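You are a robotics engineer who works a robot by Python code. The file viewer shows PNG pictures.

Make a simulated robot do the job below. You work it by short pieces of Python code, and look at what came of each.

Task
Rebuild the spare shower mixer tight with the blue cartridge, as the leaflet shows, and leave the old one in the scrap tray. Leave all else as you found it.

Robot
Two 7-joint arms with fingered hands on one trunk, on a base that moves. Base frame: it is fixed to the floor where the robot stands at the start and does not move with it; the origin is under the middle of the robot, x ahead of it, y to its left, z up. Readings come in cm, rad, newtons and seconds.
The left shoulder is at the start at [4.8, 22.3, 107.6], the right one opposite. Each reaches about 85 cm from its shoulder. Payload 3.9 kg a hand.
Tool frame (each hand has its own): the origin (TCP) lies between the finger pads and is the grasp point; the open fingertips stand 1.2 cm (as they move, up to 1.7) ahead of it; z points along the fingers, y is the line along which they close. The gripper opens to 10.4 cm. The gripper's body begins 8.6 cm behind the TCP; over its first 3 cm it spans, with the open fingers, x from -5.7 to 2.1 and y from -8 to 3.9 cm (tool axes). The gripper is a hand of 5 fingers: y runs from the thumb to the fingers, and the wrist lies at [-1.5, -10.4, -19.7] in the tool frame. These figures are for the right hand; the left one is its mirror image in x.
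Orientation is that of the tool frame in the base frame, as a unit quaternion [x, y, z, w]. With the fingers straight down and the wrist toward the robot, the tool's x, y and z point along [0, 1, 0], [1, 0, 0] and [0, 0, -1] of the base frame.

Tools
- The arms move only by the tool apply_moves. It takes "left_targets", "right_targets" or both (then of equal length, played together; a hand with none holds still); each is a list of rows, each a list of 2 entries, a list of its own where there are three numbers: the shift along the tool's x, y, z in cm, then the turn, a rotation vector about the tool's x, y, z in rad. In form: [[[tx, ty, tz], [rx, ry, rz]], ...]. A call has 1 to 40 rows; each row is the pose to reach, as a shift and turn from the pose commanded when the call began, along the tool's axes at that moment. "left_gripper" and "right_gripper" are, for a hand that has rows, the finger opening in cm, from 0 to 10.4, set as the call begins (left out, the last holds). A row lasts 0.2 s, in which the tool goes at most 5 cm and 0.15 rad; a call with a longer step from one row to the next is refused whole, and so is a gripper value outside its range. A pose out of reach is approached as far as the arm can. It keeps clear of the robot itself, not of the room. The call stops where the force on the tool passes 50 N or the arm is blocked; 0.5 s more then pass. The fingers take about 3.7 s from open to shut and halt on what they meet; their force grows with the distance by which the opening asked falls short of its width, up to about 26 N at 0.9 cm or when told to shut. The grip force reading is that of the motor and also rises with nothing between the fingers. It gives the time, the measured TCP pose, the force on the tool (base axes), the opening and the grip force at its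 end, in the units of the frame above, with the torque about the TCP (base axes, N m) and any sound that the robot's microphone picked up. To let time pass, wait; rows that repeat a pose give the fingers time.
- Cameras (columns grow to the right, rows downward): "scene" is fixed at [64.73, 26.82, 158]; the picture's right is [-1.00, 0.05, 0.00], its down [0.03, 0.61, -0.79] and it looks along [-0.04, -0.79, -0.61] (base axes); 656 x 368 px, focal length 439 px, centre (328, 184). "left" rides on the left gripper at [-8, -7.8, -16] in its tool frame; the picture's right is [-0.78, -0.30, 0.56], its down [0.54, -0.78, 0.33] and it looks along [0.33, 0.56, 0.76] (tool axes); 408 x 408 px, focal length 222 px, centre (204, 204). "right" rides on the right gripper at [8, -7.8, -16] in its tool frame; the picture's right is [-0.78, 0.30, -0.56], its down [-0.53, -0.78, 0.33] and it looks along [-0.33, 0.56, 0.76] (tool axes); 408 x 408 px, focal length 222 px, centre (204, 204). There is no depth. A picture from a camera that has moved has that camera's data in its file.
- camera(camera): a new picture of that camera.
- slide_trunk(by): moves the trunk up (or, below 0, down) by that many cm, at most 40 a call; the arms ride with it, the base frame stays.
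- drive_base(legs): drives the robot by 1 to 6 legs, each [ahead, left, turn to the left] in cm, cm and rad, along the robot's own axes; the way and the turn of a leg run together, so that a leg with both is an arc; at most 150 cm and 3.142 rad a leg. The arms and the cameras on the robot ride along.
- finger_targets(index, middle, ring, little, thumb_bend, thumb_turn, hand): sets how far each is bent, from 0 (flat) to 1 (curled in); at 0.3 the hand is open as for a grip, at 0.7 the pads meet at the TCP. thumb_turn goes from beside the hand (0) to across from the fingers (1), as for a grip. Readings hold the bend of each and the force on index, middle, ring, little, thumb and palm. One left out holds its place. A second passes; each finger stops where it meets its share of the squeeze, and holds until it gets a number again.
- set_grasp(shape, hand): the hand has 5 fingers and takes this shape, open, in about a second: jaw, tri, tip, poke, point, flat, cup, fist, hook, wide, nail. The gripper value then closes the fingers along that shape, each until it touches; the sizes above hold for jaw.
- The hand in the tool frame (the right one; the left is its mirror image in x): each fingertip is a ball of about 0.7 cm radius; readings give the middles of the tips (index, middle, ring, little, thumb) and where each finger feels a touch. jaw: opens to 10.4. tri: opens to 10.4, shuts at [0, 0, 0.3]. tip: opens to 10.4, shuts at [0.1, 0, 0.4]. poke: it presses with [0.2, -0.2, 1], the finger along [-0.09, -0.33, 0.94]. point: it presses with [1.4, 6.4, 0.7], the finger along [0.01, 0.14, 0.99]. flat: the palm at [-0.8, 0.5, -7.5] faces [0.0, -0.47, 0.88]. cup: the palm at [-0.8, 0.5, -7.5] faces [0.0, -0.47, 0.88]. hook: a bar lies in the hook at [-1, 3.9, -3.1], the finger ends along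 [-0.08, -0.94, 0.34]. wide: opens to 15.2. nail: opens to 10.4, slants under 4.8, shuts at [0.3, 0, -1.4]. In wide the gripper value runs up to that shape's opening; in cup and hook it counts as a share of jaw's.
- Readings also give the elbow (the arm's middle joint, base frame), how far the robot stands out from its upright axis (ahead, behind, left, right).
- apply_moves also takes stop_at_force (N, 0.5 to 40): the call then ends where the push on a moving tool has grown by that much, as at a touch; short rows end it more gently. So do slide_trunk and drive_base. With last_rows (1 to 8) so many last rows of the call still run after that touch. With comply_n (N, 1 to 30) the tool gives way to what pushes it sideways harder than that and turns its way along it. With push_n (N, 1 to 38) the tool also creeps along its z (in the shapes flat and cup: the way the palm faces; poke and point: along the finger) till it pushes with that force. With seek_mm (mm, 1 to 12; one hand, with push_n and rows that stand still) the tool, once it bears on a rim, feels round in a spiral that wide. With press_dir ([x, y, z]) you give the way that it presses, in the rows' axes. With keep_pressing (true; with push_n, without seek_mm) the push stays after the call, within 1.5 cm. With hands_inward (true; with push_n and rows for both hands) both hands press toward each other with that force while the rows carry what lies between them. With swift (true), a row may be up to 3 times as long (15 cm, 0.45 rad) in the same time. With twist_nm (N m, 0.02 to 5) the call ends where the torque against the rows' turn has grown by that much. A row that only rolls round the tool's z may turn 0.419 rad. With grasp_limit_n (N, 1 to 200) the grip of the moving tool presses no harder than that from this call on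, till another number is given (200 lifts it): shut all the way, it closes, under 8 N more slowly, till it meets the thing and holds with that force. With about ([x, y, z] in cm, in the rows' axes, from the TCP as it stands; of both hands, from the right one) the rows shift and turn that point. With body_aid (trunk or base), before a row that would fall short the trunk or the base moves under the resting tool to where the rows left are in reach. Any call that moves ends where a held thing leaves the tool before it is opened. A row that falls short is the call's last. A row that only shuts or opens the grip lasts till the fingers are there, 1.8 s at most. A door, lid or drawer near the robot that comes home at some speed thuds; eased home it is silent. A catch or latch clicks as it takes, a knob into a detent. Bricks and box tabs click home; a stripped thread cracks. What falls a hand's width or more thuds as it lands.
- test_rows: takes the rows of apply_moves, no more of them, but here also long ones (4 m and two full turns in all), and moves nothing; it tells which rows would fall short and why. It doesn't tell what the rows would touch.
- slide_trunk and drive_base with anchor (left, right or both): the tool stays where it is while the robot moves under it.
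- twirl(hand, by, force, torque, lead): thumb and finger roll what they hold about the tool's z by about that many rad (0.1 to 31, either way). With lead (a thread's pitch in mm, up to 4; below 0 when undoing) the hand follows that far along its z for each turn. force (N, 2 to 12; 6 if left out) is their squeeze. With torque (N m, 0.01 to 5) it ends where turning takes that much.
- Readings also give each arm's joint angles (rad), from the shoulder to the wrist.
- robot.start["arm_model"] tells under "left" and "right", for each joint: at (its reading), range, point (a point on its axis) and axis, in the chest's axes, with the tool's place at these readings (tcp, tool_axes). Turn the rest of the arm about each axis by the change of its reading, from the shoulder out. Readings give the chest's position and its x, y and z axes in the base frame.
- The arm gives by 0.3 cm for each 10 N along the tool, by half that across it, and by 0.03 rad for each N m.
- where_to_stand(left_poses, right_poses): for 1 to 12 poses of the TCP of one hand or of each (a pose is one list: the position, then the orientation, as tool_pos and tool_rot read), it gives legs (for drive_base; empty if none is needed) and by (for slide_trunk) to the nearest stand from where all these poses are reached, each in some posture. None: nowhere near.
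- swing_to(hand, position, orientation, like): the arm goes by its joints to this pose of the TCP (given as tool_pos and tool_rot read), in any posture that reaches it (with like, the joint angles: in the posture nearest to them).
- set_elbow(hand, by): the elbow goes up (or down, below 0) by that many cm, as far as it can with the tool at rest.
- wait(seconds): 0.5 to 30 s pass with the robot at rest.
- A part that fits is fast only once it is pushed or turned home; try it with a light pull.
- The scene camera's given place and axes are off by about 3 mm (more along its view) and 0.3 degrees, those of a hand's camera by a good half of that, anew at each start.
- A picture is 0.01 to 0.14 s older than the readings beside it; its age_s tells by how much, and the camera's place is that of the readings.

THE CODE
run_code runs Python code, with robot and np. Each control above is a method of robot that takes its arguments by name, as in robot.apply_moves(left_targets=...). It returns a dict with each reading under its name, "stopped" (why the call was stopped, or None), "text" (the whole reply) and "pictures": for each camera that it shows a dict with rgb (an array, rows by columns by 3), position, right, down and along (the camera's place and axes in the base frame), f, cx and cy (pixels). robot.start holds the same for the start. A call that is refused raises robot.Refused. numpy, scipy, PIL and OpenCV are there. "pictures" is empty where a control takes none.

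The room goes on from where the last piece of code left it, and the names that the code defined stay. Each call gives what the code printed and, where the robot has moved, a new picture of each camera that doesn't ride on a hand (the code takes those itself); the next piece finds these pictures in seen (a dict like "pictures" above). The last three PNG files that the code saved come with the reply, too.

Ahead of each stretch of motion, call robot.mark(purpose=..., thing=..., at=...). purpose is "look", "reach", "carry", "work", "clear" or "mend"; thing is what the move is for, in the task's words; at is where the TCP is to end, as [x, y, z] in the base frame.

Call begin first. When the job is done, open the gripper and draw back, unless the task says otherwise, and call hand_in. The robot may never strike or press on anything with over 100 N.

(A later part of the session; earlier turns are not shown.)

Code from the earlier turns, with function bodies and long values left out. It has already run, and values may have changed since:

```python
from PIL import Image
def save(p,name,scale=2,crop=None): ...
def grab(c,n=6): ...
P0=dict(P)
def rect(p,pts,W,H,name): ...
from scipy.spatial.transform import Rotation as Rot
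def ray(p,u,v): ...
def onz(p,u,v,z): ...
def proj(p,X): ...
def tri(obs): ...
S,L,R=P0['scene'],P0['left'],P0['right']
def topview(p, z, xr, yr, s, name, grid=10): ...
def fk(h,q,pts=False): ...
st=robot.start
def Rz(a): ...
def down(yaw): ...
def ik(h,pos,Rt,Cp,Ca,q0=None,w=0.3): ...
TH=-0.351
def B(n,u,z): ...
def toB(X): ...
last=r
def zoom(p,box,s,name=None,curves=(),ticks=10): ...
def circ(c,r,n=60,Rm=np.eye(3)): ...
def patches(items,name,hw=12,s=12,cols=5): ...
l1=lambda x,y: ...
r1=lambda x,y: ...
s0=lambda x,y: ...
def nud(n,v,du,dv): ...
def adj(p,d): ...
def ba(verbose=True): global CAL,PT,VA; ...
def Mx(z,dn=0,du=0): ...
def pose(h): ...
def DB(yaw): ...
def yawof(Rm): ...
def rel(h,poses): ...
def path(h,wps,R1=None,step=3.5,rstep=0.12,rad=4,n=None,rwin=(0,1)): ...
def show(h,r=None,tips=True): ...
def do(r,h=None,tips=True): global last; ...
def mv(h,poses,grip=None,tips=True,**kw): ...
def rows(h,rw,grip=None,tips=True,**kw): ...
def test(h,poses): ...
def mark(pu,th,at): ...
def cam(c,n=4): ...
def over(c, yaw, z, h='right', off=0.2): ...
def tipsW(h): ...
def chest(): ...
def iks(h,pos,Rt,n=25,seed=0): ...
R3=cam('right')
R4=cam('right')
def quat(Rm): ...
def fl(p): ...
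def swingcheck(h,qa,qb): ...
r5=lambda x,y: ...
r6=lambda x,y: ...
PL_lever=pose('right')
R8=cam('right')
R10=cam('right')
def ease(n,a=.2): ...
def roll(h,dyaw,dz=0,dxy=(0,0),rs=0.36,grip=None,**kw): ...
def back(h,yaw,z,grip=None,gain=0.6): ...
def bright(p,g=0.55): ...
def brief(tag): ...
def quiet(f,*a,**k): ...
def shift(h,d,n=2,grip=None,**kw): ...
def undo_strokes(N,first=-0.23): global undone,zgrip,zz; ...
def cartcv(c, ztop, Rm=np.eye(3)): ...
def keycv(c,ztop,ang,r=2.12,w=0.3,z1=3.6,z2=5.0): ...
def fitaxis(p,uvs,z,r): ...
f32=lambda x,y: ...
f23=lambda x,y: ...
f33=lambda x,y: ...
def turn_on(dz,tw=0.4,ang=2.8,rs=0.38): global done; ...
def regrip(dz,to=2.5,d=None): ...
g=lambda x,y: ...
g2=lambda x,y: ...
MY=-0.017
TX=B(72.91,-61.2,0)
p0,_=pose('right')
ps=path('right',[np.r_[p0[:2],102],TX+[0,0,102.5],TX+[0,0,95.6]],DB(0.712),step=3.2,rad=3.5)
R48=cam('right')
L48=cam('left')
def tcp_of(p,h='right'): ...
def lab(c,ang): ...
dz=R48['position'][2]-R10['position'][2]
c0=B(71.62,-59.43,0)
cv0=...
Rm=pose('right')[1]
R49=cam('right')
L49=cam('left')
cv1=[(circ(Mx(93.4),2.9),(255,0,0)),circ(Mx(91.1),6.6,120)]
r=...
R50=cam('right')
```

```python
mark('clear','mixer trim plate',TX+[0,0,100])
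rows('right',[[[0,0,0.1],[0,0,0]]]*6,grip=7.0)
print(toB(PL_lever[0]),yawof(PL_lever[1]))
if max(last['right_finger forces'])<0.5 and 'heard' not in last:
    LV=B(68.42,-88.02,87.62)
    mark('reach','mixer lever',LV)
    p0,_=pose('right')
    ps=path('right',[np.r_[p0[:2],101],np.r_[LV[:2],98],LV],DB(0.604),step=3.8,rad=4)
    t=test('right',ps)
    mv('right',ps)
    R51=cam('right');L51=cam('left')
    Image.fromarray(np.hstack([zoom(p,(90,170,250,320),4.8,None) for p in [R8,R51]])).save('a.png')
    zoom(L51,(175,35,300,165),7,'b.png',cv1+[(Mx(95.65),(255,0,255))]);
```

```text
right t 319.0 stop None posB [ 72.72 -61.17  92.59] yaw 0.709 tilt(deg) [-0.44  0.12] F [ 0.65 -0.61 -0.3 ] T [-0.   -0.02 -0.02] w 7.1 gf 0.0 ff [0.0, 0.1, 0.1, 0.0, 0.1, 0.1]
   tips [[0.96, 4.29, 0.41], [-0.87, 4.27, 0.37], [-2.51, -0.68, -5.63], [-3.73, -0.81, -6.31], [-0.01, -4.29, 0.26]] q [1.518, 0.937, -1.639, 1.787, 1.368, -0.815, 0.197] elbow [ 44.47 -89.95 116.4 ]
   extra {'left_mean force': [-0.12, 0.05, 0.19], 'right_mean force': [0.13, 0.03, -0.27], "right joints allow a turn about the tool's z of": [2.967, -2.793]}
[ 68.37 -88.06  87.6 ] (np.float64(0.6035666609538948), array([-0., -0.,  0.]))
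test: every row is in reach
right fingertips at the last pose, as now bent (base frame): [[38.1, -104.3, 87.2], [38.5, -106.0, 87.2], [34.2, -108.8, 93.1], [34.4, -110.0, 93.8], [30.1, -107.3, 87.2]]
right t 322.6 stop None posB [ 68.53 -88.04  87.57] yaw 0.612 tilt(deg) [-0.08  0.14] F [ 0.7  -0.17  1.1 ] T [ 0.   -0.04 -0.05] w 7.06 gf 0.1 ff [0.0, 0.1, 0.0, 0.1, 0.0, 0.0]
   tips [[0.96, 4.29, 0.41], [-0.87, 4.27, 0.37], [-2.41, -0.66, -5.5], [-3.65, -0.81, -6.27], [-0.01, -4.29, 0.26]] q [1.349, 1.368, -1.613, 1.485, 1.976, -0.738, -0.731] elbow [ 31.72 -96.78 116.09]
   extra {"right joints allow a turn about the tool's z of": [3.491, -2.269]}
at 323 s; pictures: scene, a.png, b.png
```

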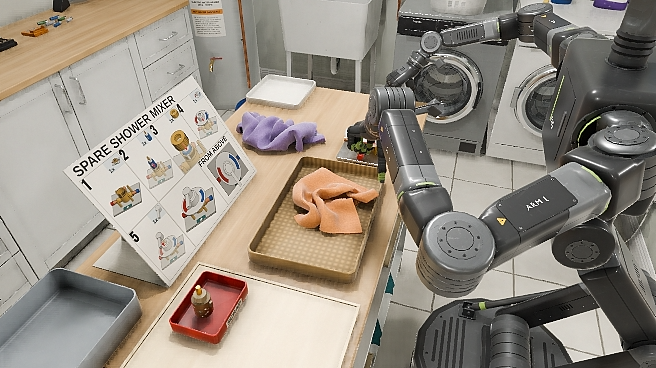

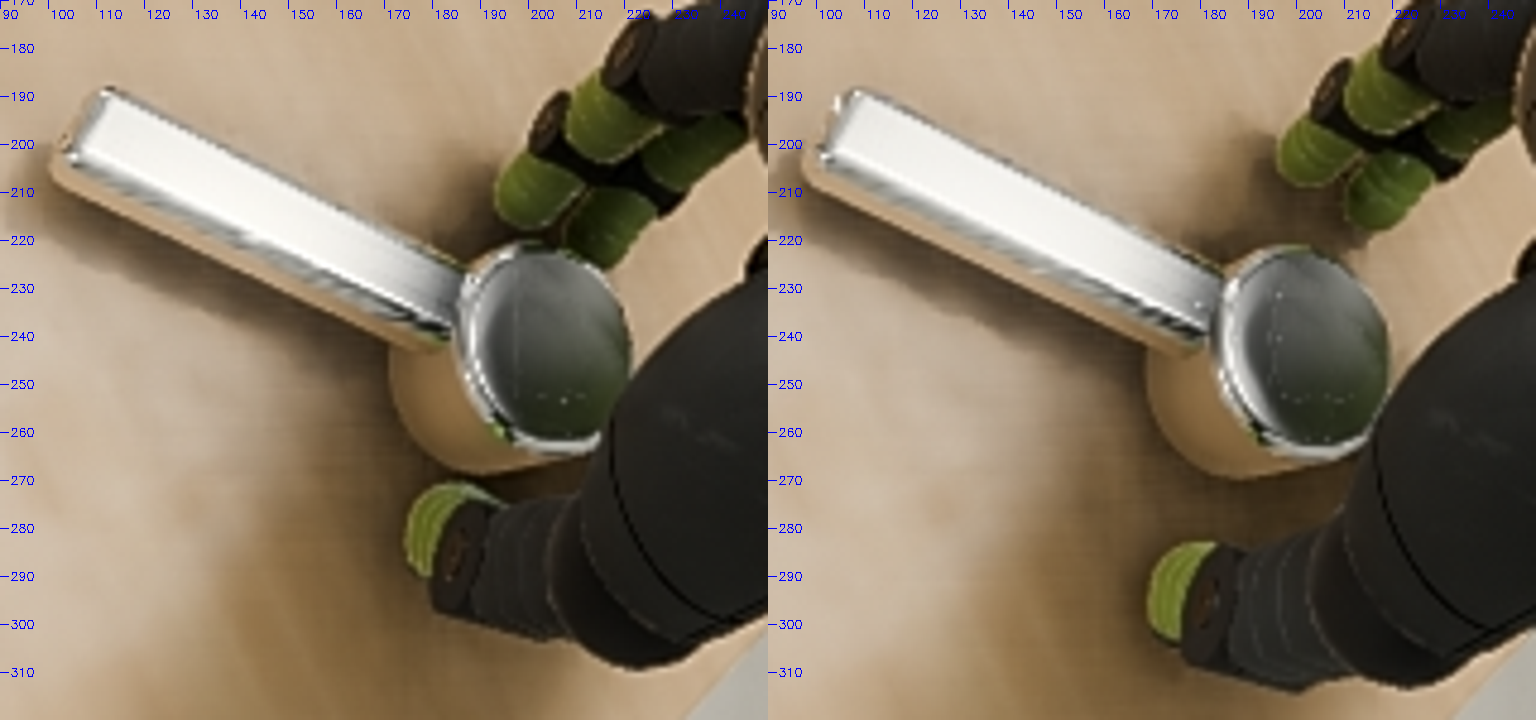

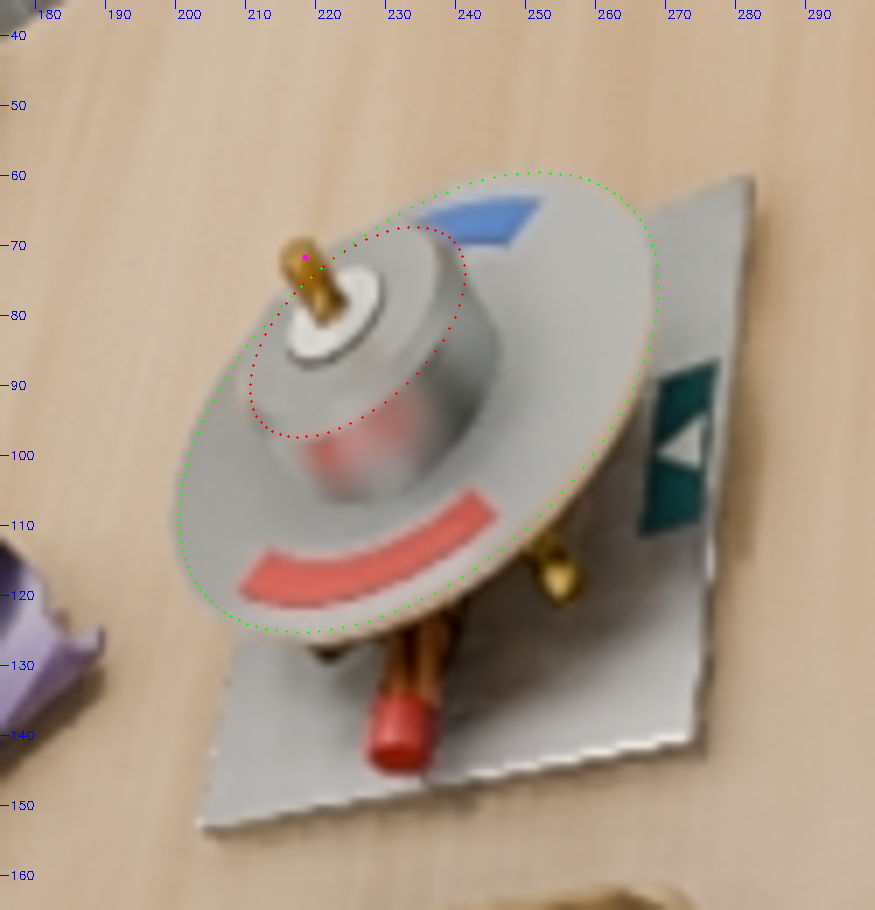

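```python
rows('right',[[[0.12,-0.12,0.03],[0,0,0.005]]]*10,grip=0)
R52=cam('right')
LX=B(72.98,-61.25,0)
mark('carry','mixer lever',LX+[0,0,95.55])
p0,_=pose('right')
ps=path('right',[np.r_[p0[:2],97]+B(1,3,0),LX+[0,0,103],LX+[0,0,97.9]],DB(1.458),step=3.2,rad=3.5,rwin=(0.15,0.85))
t=test('right',ps)
if 'every row is in reach' in t['text']:
    mv('right',ps)
    R53=cam('right');L53=cam('left')
    dz=R53['position'][2]-R4['position'][2]+0.9
    cv0=[circ(c0+[0,0,96.7+0.9],1.75),(circ(c0+[0,0,93.4],2.9),(255,0,0)),circ(c0+[0,0,91.1],6.6,120)]
    cv1=[circ(Mx(96.7+dz),1.75),(circ(Mx(93.4),2.9),(255,0,0)),circ(Mx(91.1),6.6,120)]
    Image.fromarray(np.hstack([zoom(R4,(85,175,245,335),5,None,cv0),zoom(R53,(85,175,245,335),5,None,cv1)])).save('a.png')
    zoom(L53,(185,35,275,125),10,'b.png',cv1+[(circ(Mx(94.05+dz),1.75),(255,0,255))]);
```

```text
right t 327.3 stop None posB [ 68.4  -87.97  87.58] yaw 0.602 tilt(deg) [ 0.11 -0.03] F [1.07 0.28 0.3 ] T [0.   0.   0.04] w 2.65 gf 18.4 ff [8.3, 9.5, 0.0, 0.1, 18.3, 0.0]
   tips [[0.95, 1.89, 0.36], [-0.99, 1.79, 0.43], [-2.49, -0.73, -6.1], [-3.6, -0.62, -6.7], [0.01, -2.54, 0.34]] q [1.349, 1.375, -1.613, 1.497, 1.965, -0.731, -0.714] elbow [ 31.48 -96.68 116.27]
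   extra {'left_mean force': [0.05, -0.13, 0.14], 'right_mean force': [0.1, -0.04, 0.15], 'right_touch': [[0.61, 1.57, 0.5], [-0.8, 1.41, 0.41], None, None, [0.14, -2.14, 0.27]], "right joints allow a turn about the tool's z of": [3.491, -2.269]}
test: every row is in reach
right fingertips at the last pose, as now bent (base frame): [[47.6, -80.5, 97.5], [49.3, -81.5, 97.5], [49.5, -84.4, 104.1], [50.5, -84.9, 104.6], [46.4, -85.0, 97.6]]
right t 330.9 stop None posB [ 73.04 -61.2   97.86] yaw 1.458 tilt(deg) [-0.01  0.11] F [ 0.28  0.1  -1.4 ] T [-0.01 -0.    0.04] w 2.34 gf 25.8 ff [11.8, 14.3, 0.0, 0.0, 25.7, 0.1]
   tips [[0.95, 1.89, 0.36], [-1.04, 1.77, 0.44], [-2.52, -0.38, -6.5], [-3.71, -0.54, -6.99], [-0.02, -2.45, 0.3]] q [1.531, 0.82, -1.48, 1.436, 2.025, -1.187, -0.937] elbow [ 47.23 -87.53 117.02]
   extra {'right_touch': [[0.71, 1.62, 0.44], [-0.74, 1.4, 0.42], None, None, [0.03, -2.04, 0.3]], "right joints allow a turn about the tool's z of": [3.665, -2.094]}
at 331 s; pictures: scene, a.png, b.png
```

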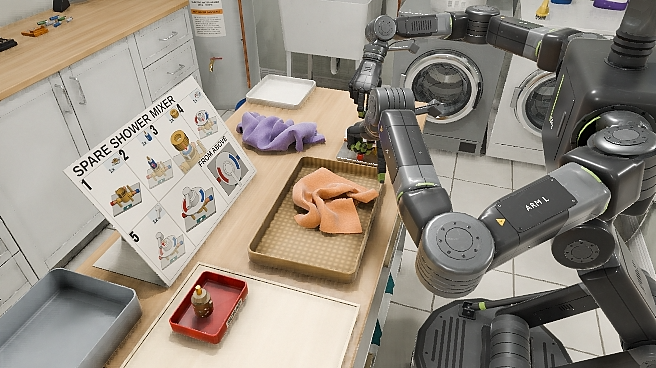

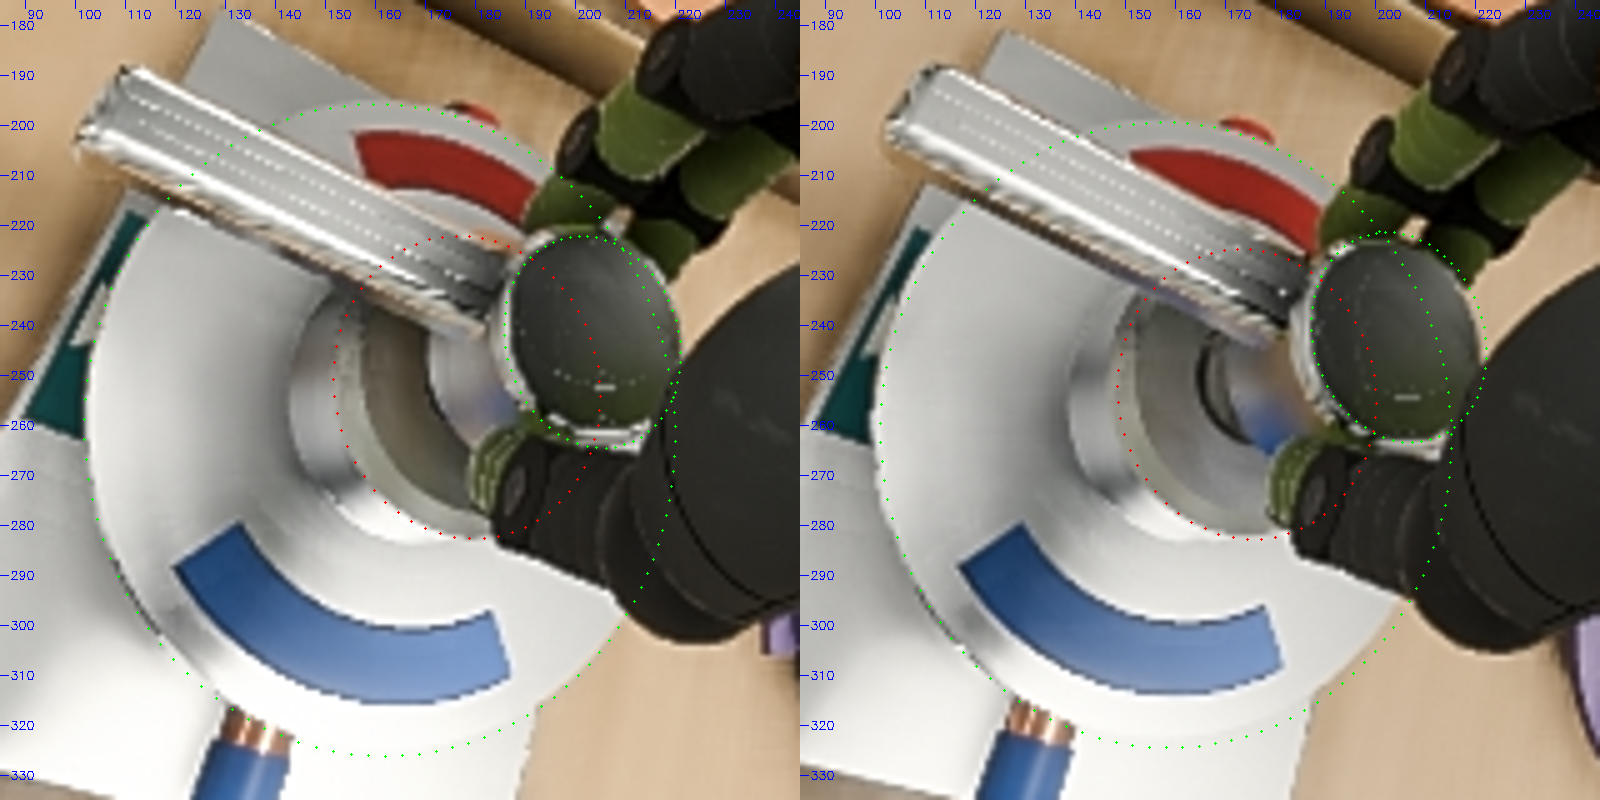

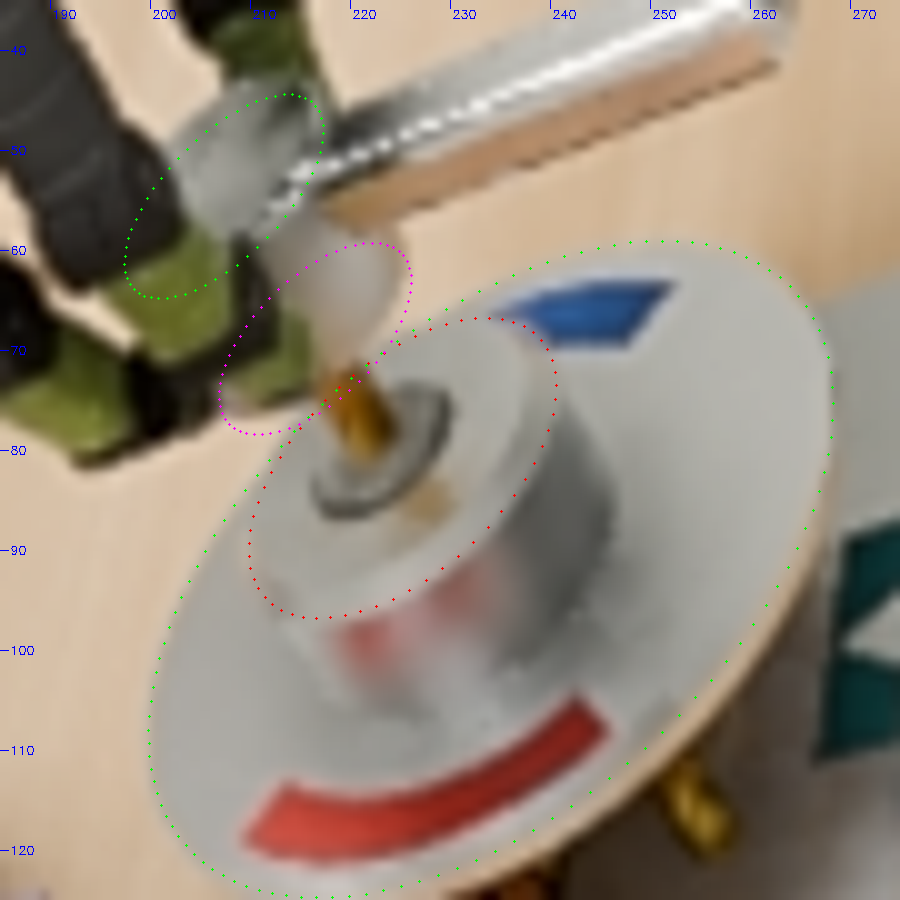

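```python
mark('work','mixer lever',LX+[0,0,95.5])
rows('right',[[[0.04,0.26,z],[0,0,-0.03]] for z in [0.2,0.5,0.8,1.1,1.45,1.8,2.1,2.35,2.55,2.75]],stop_at_force=8)
R54=cam('right');L54=cam('left')
Image.fromarray(np.hstack([zoom(R3,(85,175,245,335),5,None),zoom(R54,(85,175,245,335),5,None)])).save('a.png')
zoom(L54,(185,35,285,135),9,'b.png');
```

```text
right t 333.5 stop None posB [ 73.1  -60.99  95.44] yaw 1.489 tilt(deg) [0.34 0.05] F [ 0.31 -2.02  5.7 ] T [-0.02  0.   -0.01] w 2.42 gf 26.2 ff [13.4, 13.0, 0.1, 0.0, 27.5, 0.0]
   tips [[0.85, 1.82, 0.47], [-1.04, 1.77, 0.44], [-2.52, -0.38, -6.5], [-3.71, -0.54, -6.99], [0.03, -2.64, 0.32]] q [1.506, 0.805, -1.511, 1.419, 2.037, -1.155, -0.995] elbow [ 47.75 -87.27 116.17]
   extra {'right_touch': [[0.72, 1.46, 0.41], [-0.71, 1.36, 0.37], None, None, [-0.06, -2.13, 0.23]], "right joints allow a turn about the tool's z of": [3.665, -2.094], 'heard': 'snap'}
at 334 s; pictures: scene, a.png, b.png
```

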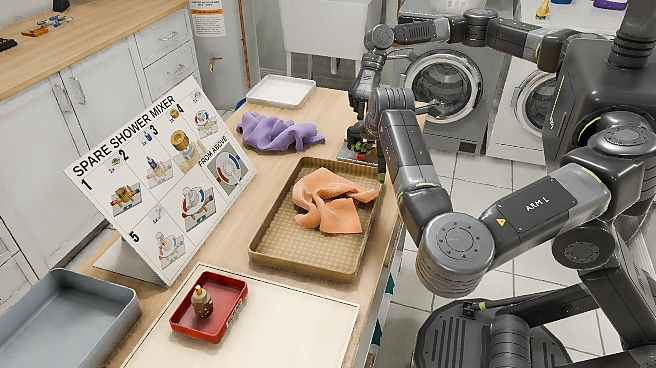

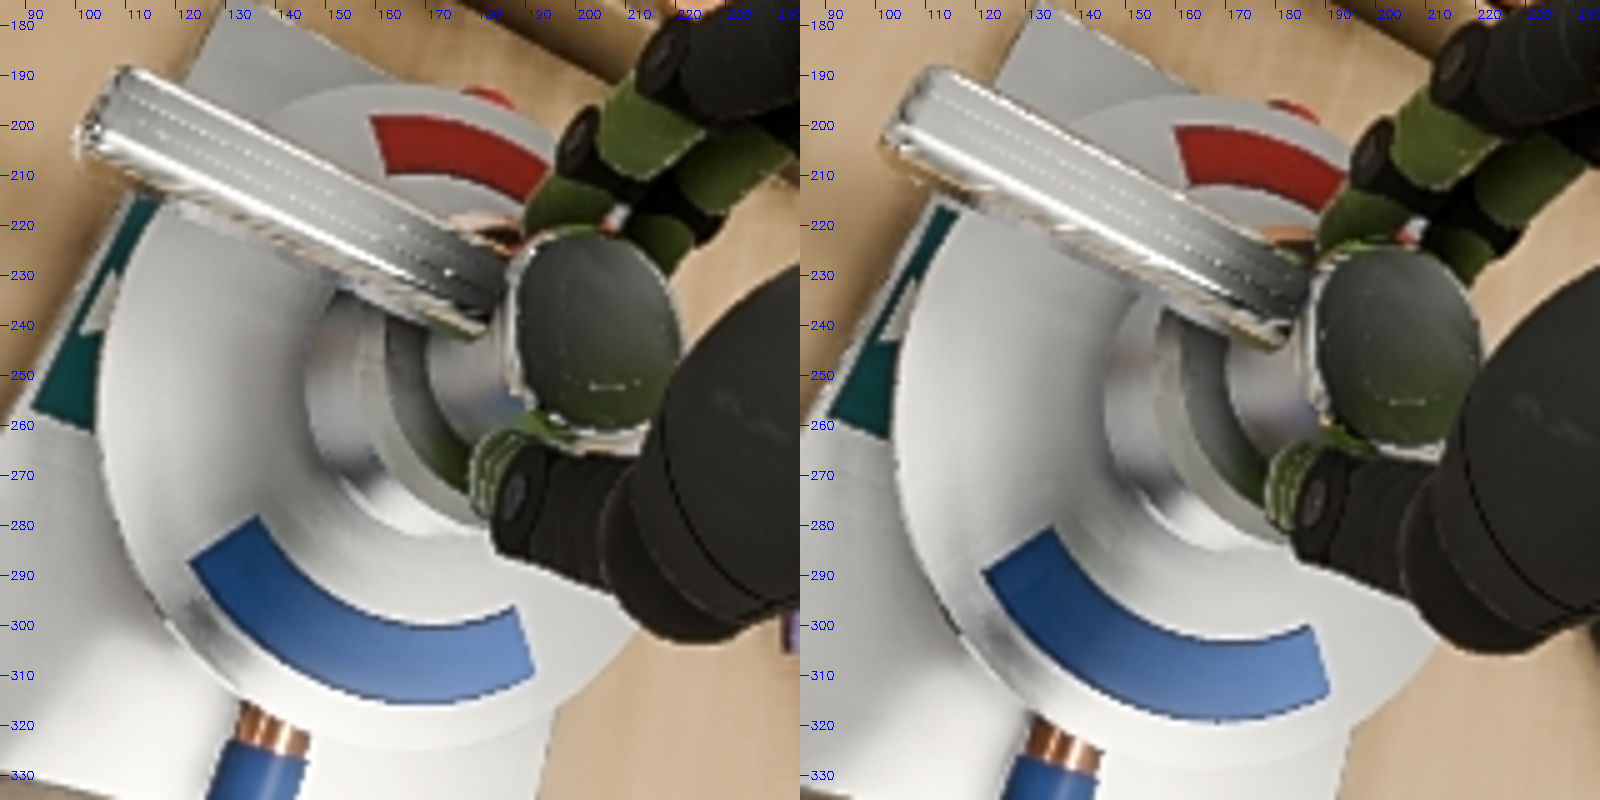

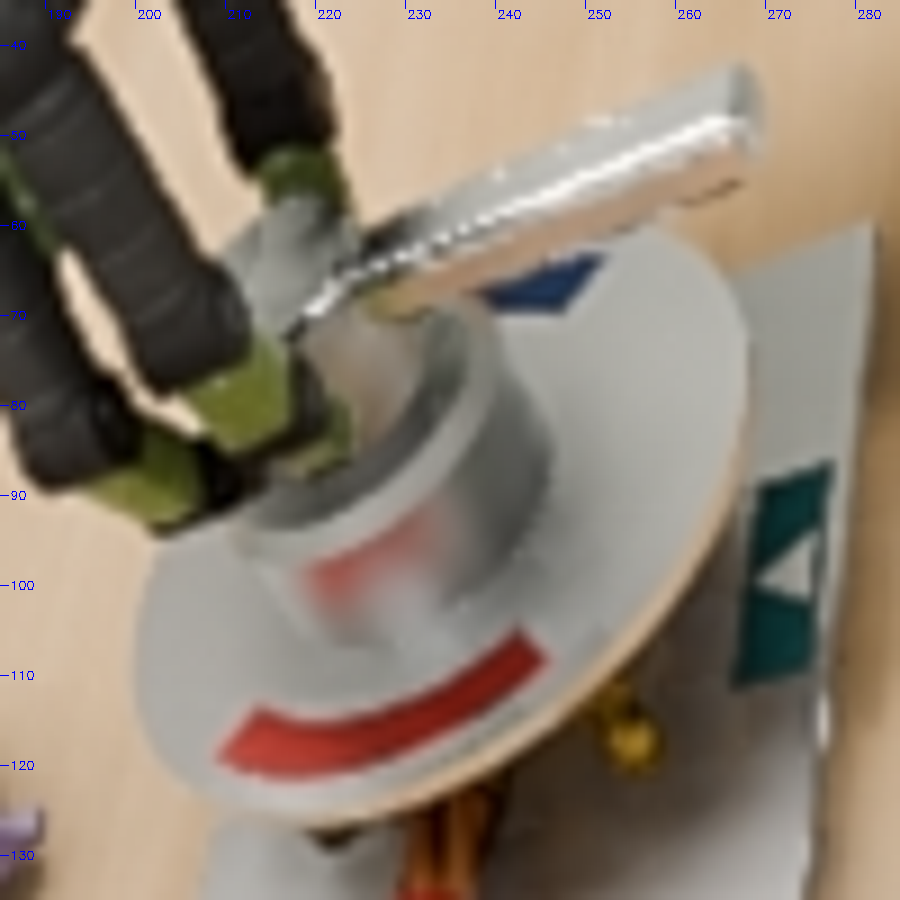

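```python
r=rows('right',[[[0,-0.05,z],[0,0,0]] for z in [0.2,0.3,0.3,0.05,-0.2,-0.42,-0.42,-0.42]])
if 'heard' not in r and r['right_mean force'][2]>-2.4:
    r=rows('right',[[[0,0,z],[0,0,0]] for z in [-0.09,-0.09,-0.09,-0.09]])
R55=cam('right');L55=cam('left')
Image.fromarray(np.hstack([zoom(p,(195,35,285,125),8,None) for p in [L54,L55]])).save('a.png')
```

```text
right t 337.4 stop None posB [ 73.15 -61.    95.46] yaw 1.489 tilt(deg) [0.1  0.13] F [ 1.21 -1.26 -0.8 ] T [ 0.03 -0.02  0.05] w 2.37 gf 27.0 ff [12.8, 14.0, 0.0, 0.0, 25.9, 0.0]
   tips [[1.05, 1.92, 0.35], [-0.82, 1.82, 0.38], [-2.52, -0.38, -6.5], [-3.71, -0.54, -6.99], [-0.06, -2.48, 0.26]] q [1.504, 0.805, -1.508, 1.417, 2.035, -1.161, -0.993] elbow [ 47.75 -87.27 116.17]
   extra {'left_mean force': [-0.41, 0.05, 0.47], 'right_mean force': [0.29, -1.14, -0.58], 'right_touch': [[0.68, 1.51, 0.35], [-0.58, 1.36, 0.5], None, None, [0.14, -2.02, 0.28]], "right joints allow a turn about the tool's z of": [3.665, -2.094]}
right t 338.3 stop None posB [ 73.16 -61.01  95.47] yaw 1.489 tilt(deg) [0.1  0.13] F [ 1.1   0.19 -1.1 ] T [ 0.08 -0.05  0.01] w 2.37 gf 25.6 ff [12.7, 14.1, 0.0, 0.0, 25.7, 0.1]
   tips [[1.05, 1.92, 0.35], [-0.82, 1.82, 0.38], [-2.52, -0.38, -6.5], [-3.71, -0.54, -6.99], [-0.06, -2.48, 0.26]] q [1.504, 0.805, -1.506, 1.419, 2.035, -1.161, -0.993] elbow [ 47.75 -87.27 116.17]
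   extra {'left_mean force': [-0.13, 0.21, 0.14], 'right_mean force': [0.48, -1.09, -1.73], 'right_touch': [[0.69, 1.57, 0.45], [-0.64, 1.38, 0.56], None, None, [0.16, -2.16, 0.39]], "right joints allow a turn about the tool's z of": [3.665, -2.094]}
at 339 s; pictures: scene, a.png
```

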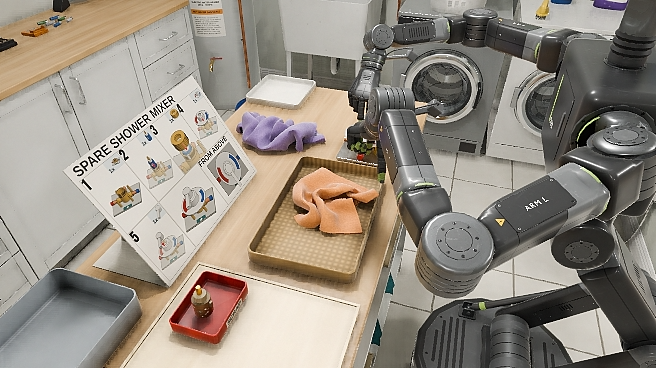

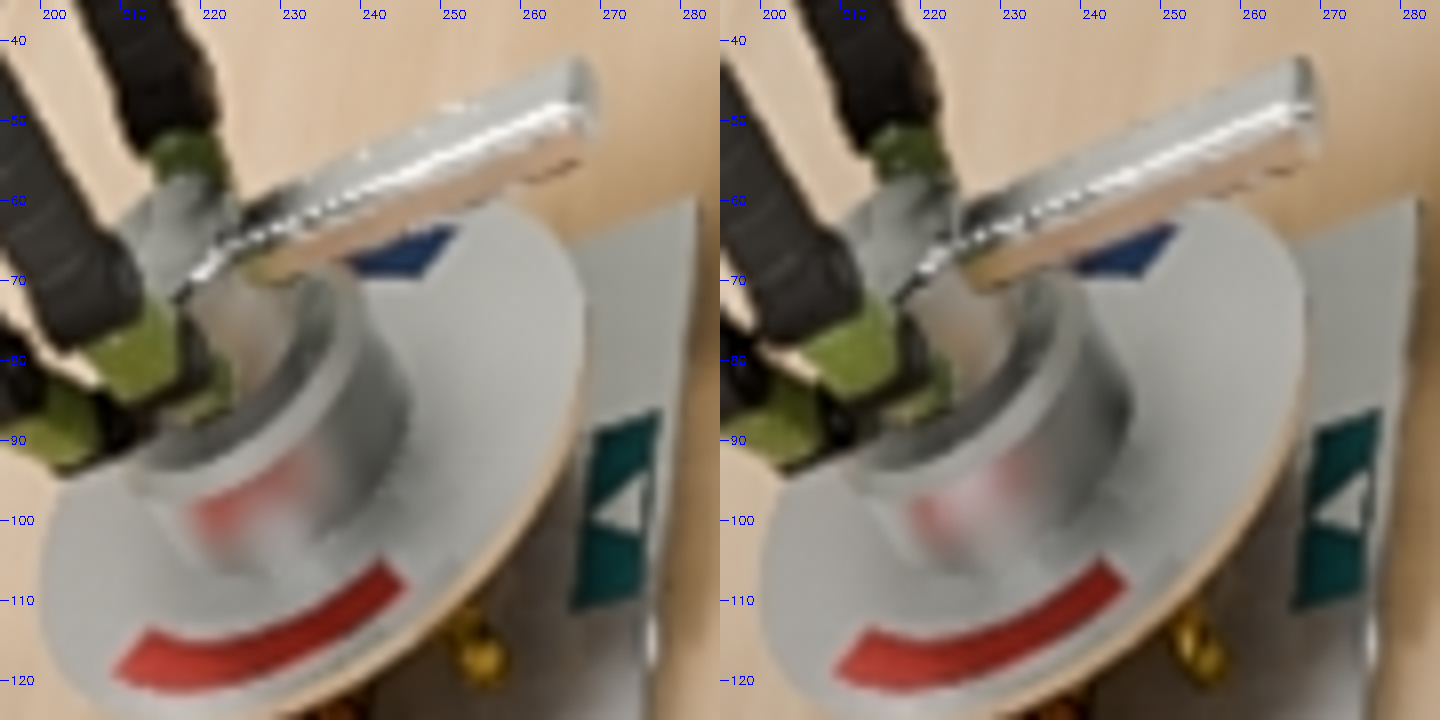

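```python
r=rows('right',[[[0,0,-0.11],[0,0,0]]]*4)
if 'heard' not in r and r['right_mean force'][2]<-2.4:
    RE=B(52,-78,112);LE=B(52,-28,112)
    mark('clear','mixer lever',RE)
    r=rows('right',[[[0,0,0.2],[0,0,0]]]*6,grip=5.5)
    if max(r['right_finger forces'])<0.5 and 'heard' not in r:
        p0,_=pose('right')
        pr=path('right',[np.r_[p0[:2],105],RE],DB(0.7),step=3.5,rad=4,rwin=(0.25,1))
        pl=path('left',[LE],DB(-0.8),n=len(pr))
        t=robot.test_rows(left_targets=rel('left',pl),right_targets=rel('right',pr));print(t['text'][:200])
        do(robot.apply_moves(left_targets=rel('left',pl),right_targets=rel('right',pr),right_gripper=10.4),'right');show('left')
        R56=cam('right');L56=cam('left');S56=cam('scene')
        cvF=[circ(Mx(96.7),1.75),(circ(Mx(93.4),2.9),(255,0,0)),circ(Mx(91.1),6.6,120)]
        uv=proj(R56,Mx(92)).astype(int)
        zoom(R56,(uv[0]-70,uv[1]-60,uv[0]+70,uv[1]+60),7,'a.png',cvF)
        zoom(L56,(0,0,408,408),2.5,'b.png',ticks=0)
        Image.fromarray(np.vstack([zoom(p,(0,60,460,368),2.2,None,ticks=0) for p in [S,S56]])).save('c.png')
```

```text
right t 341.4 stop None posB [ 73.14 -61.01  95.49] yaw 1.491 tilt(deg) [0.1  0.13] F [-0.8   0.45 -4.  ] T [ 0.05 -0.03  0.1 ] w 2.38 gf 26.0 ff [15.3, 13.6, 0.0, 0.1, 24.8, 0.1]
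   tips [[0.79, 1.89, 0.34], [-0.82, 1.82, 0.38], [-2.52, -0.38, -6.5], [-3.71, -0.54, -6.99], [0.16, -2.52, 0.29]] q [1.504, 0.806, -1.506, 1.419, 2.037, -1.162, -0.997] elbow [ 47.75 -87.27 116.17]
   extra {'left_mean force': [-0.19, 0.09, 0.04], 'right_mean force': [0.08, 0.79, -4.44], 'right_touch': [[0.77, 1.57, 0.44], [-0.59, 1.38, 0.57], None, None, [0.09, -2.09, 0.33]], "right joints allow a turn about the tool's z of": [3.665, -2.094]}
right t 343.1 stop None posB [ 73.08 -60.96  95.57] yaw 1.486 tilt(deg) [0.08 0.24] F [ 0.26  0.74 -0.4 ] T [-0.02  0.05  0.  ] w 5.48 gf 0.1 ff [0.0, 0.0, 0.0, 0.1, 0.0, 0.0]
   tips [[0.82, 3.54, 0.31], [-0.92, 3.43, 0.41], [-2.52, -0.62, -5.75], [-3.67, -0.77, -6.24], [-0.05, -3.58, 0.23]] q [1.504, 0.805, -1.506, 1.417, 2.035, -1.162, -0.993] elbow [ 47.75 -87.27 116.17]
   extra {'left_mean force': [-0.04, -0.13, 0.15], 'right_mean force': [0.16, 0.32, -0.23], "right joints allow a turn about the tool's z of": [3.665, -2.094]}
every row is in reach
left fingertips at the last pose, as now bent (base frame): [[40.7, -49.5, 111.6], [42.5, -49.3, 111.7], [41.2, -42.6, 117.6], [42.2, -42.1, 118.2], [36.8, -38.8, 111.9]]
right f
right t 347.1 stop None posB [ 51.97 -78.05 112.  ] yaw 0.704 tilt(deg) [ 0.13 -0.39] F [ 0.45  0.8  -0.5 ] T [0.02 0.03 0.01] w 9.72 gf 0.2 ff [0.0, 0.1, 0.0, 0.1, 0.0, 0.0]
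   tips [[0.87, 5.93, 0.28], [-0.74, 5.95, 0.43], [-2.53, -0.72, -5.64], [-3.68, -0.77, -6.13], [0.0, -5.9, 0.2]] q [1.897, 1.724, -1.332, 2.183, 1.967, -1.382, -0.169] elbow [ 20.35 -97.69 117.95]
   extra {"left joints allow a turn about the tool's z of": [3.665, -0.524], "right joints allow a turn about the tool's z of": [1.396, -2.967]}
left t 347.1 stop None posB [ 52.06 -28.08 112.06] yaw -0.803 tilt(deg) [-0.18  0.29] F [0.21 0.29 0.  ] T [-0.02  0.   -0.02] w 9.76 gf 0.1 ff [0.0, 0.0, 0.0, 0.1, 0.0, 0.0]
   tips [[-0.76, 5.39, 0.43], [0.93, 5.86, 0.34], [2.47, -0.77, -5.64], [3.57, -0.8, -6.21], [0.02, -5.97, 0.14]] q [1.574, 1.068, -0.923, 2.419, 1.684, -1.445, 0.593] elbow [ 40.93   7.53 118.93]
   extra {"left joints allow a turn about the tool's z of": [3.665, -0.524], "right joints allow a turn about the tool's z of": [1.396, -2.967]}
at 347 s; pictures: scene, a.png, b.png, c.png
```

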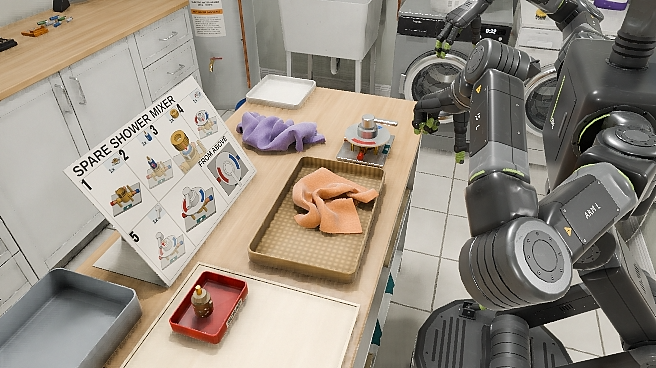

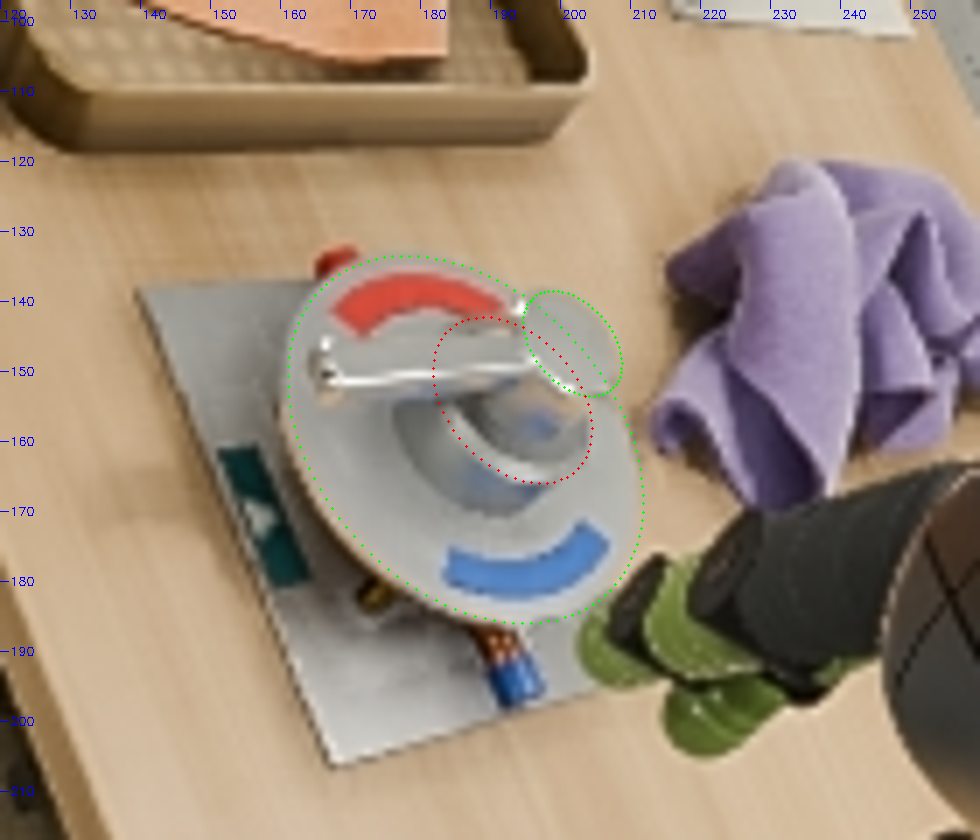

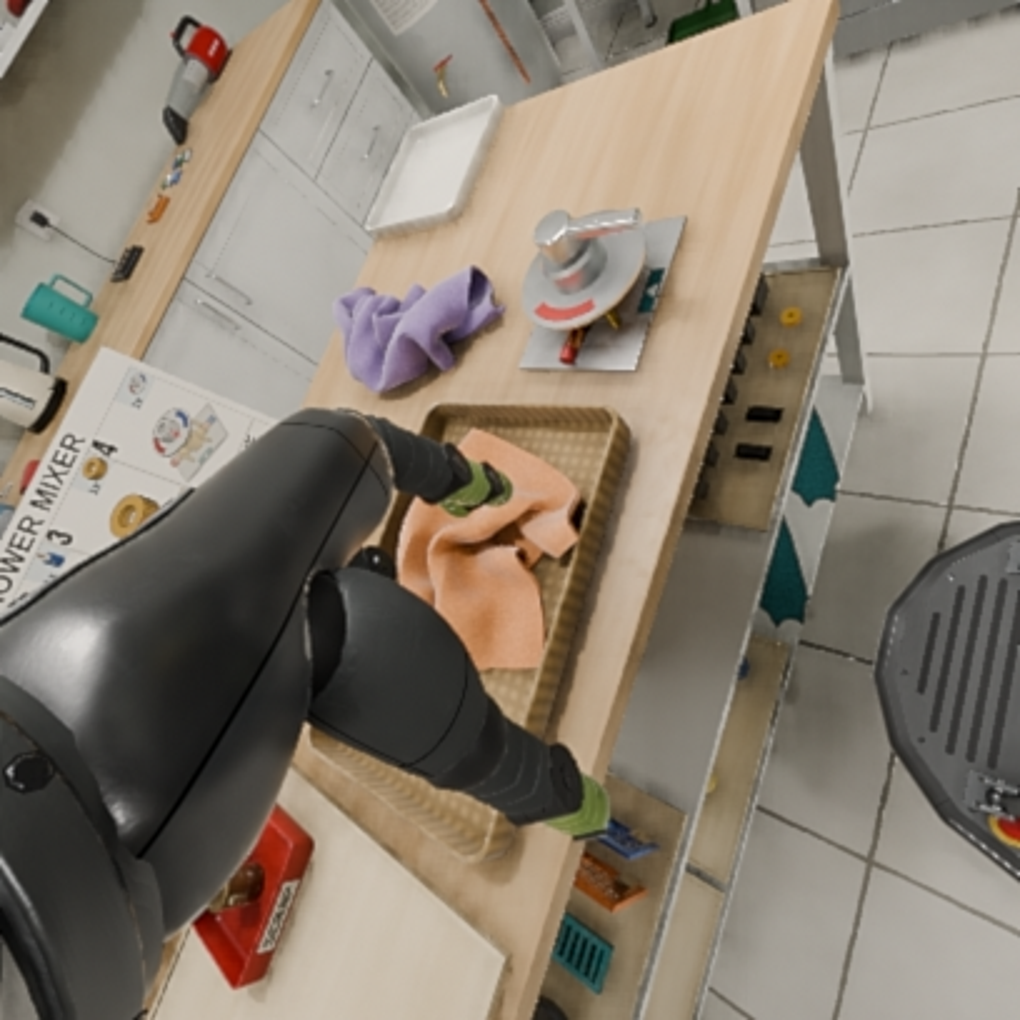

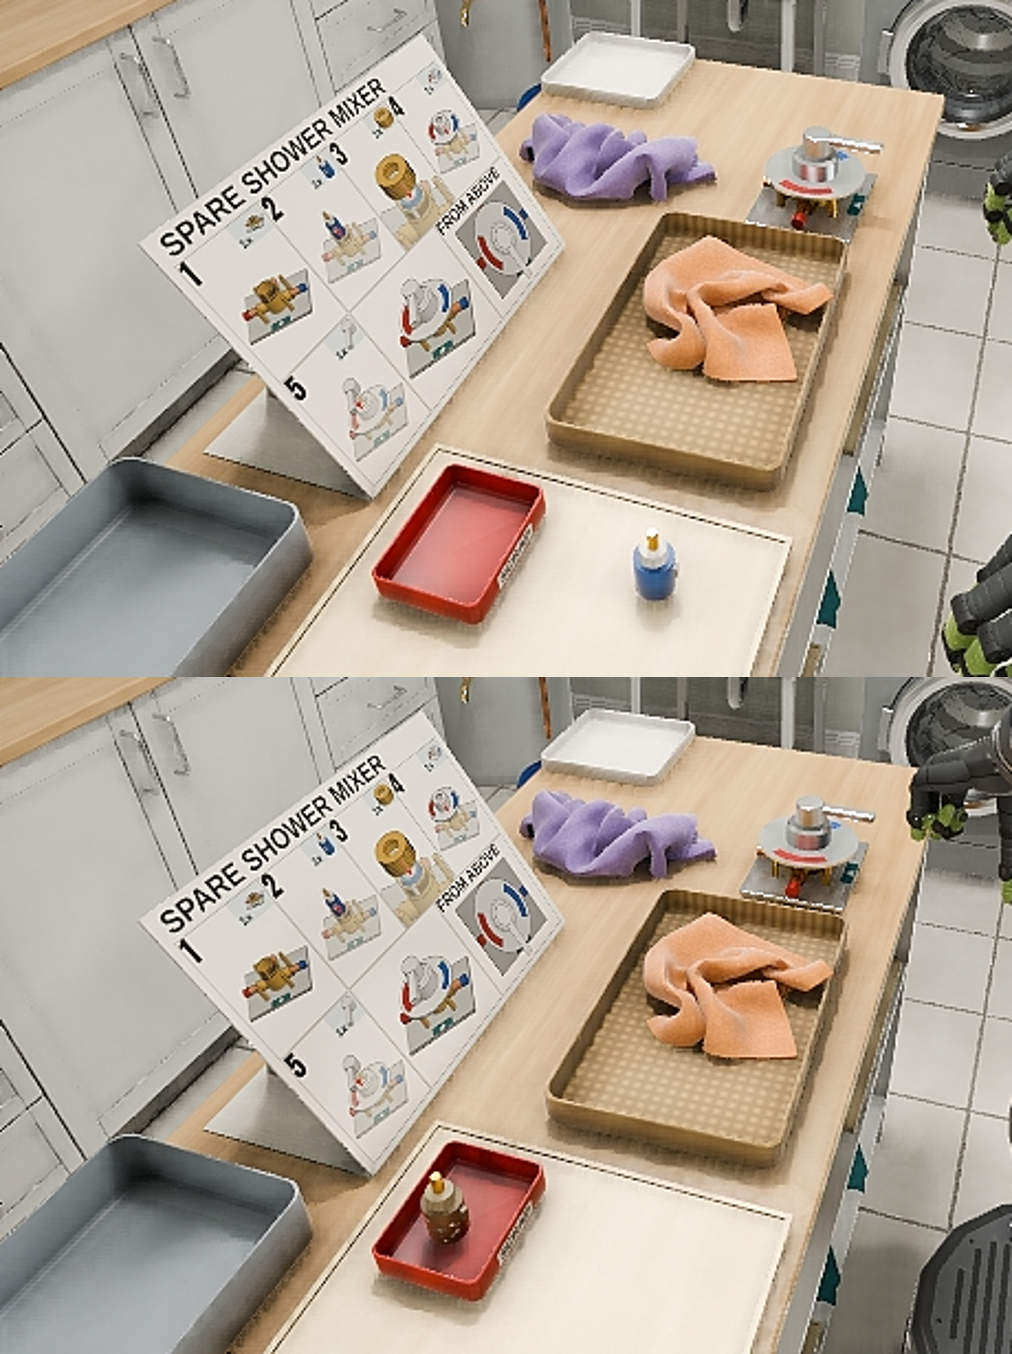

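Request:
hand_in()

```text
Handed in.
```

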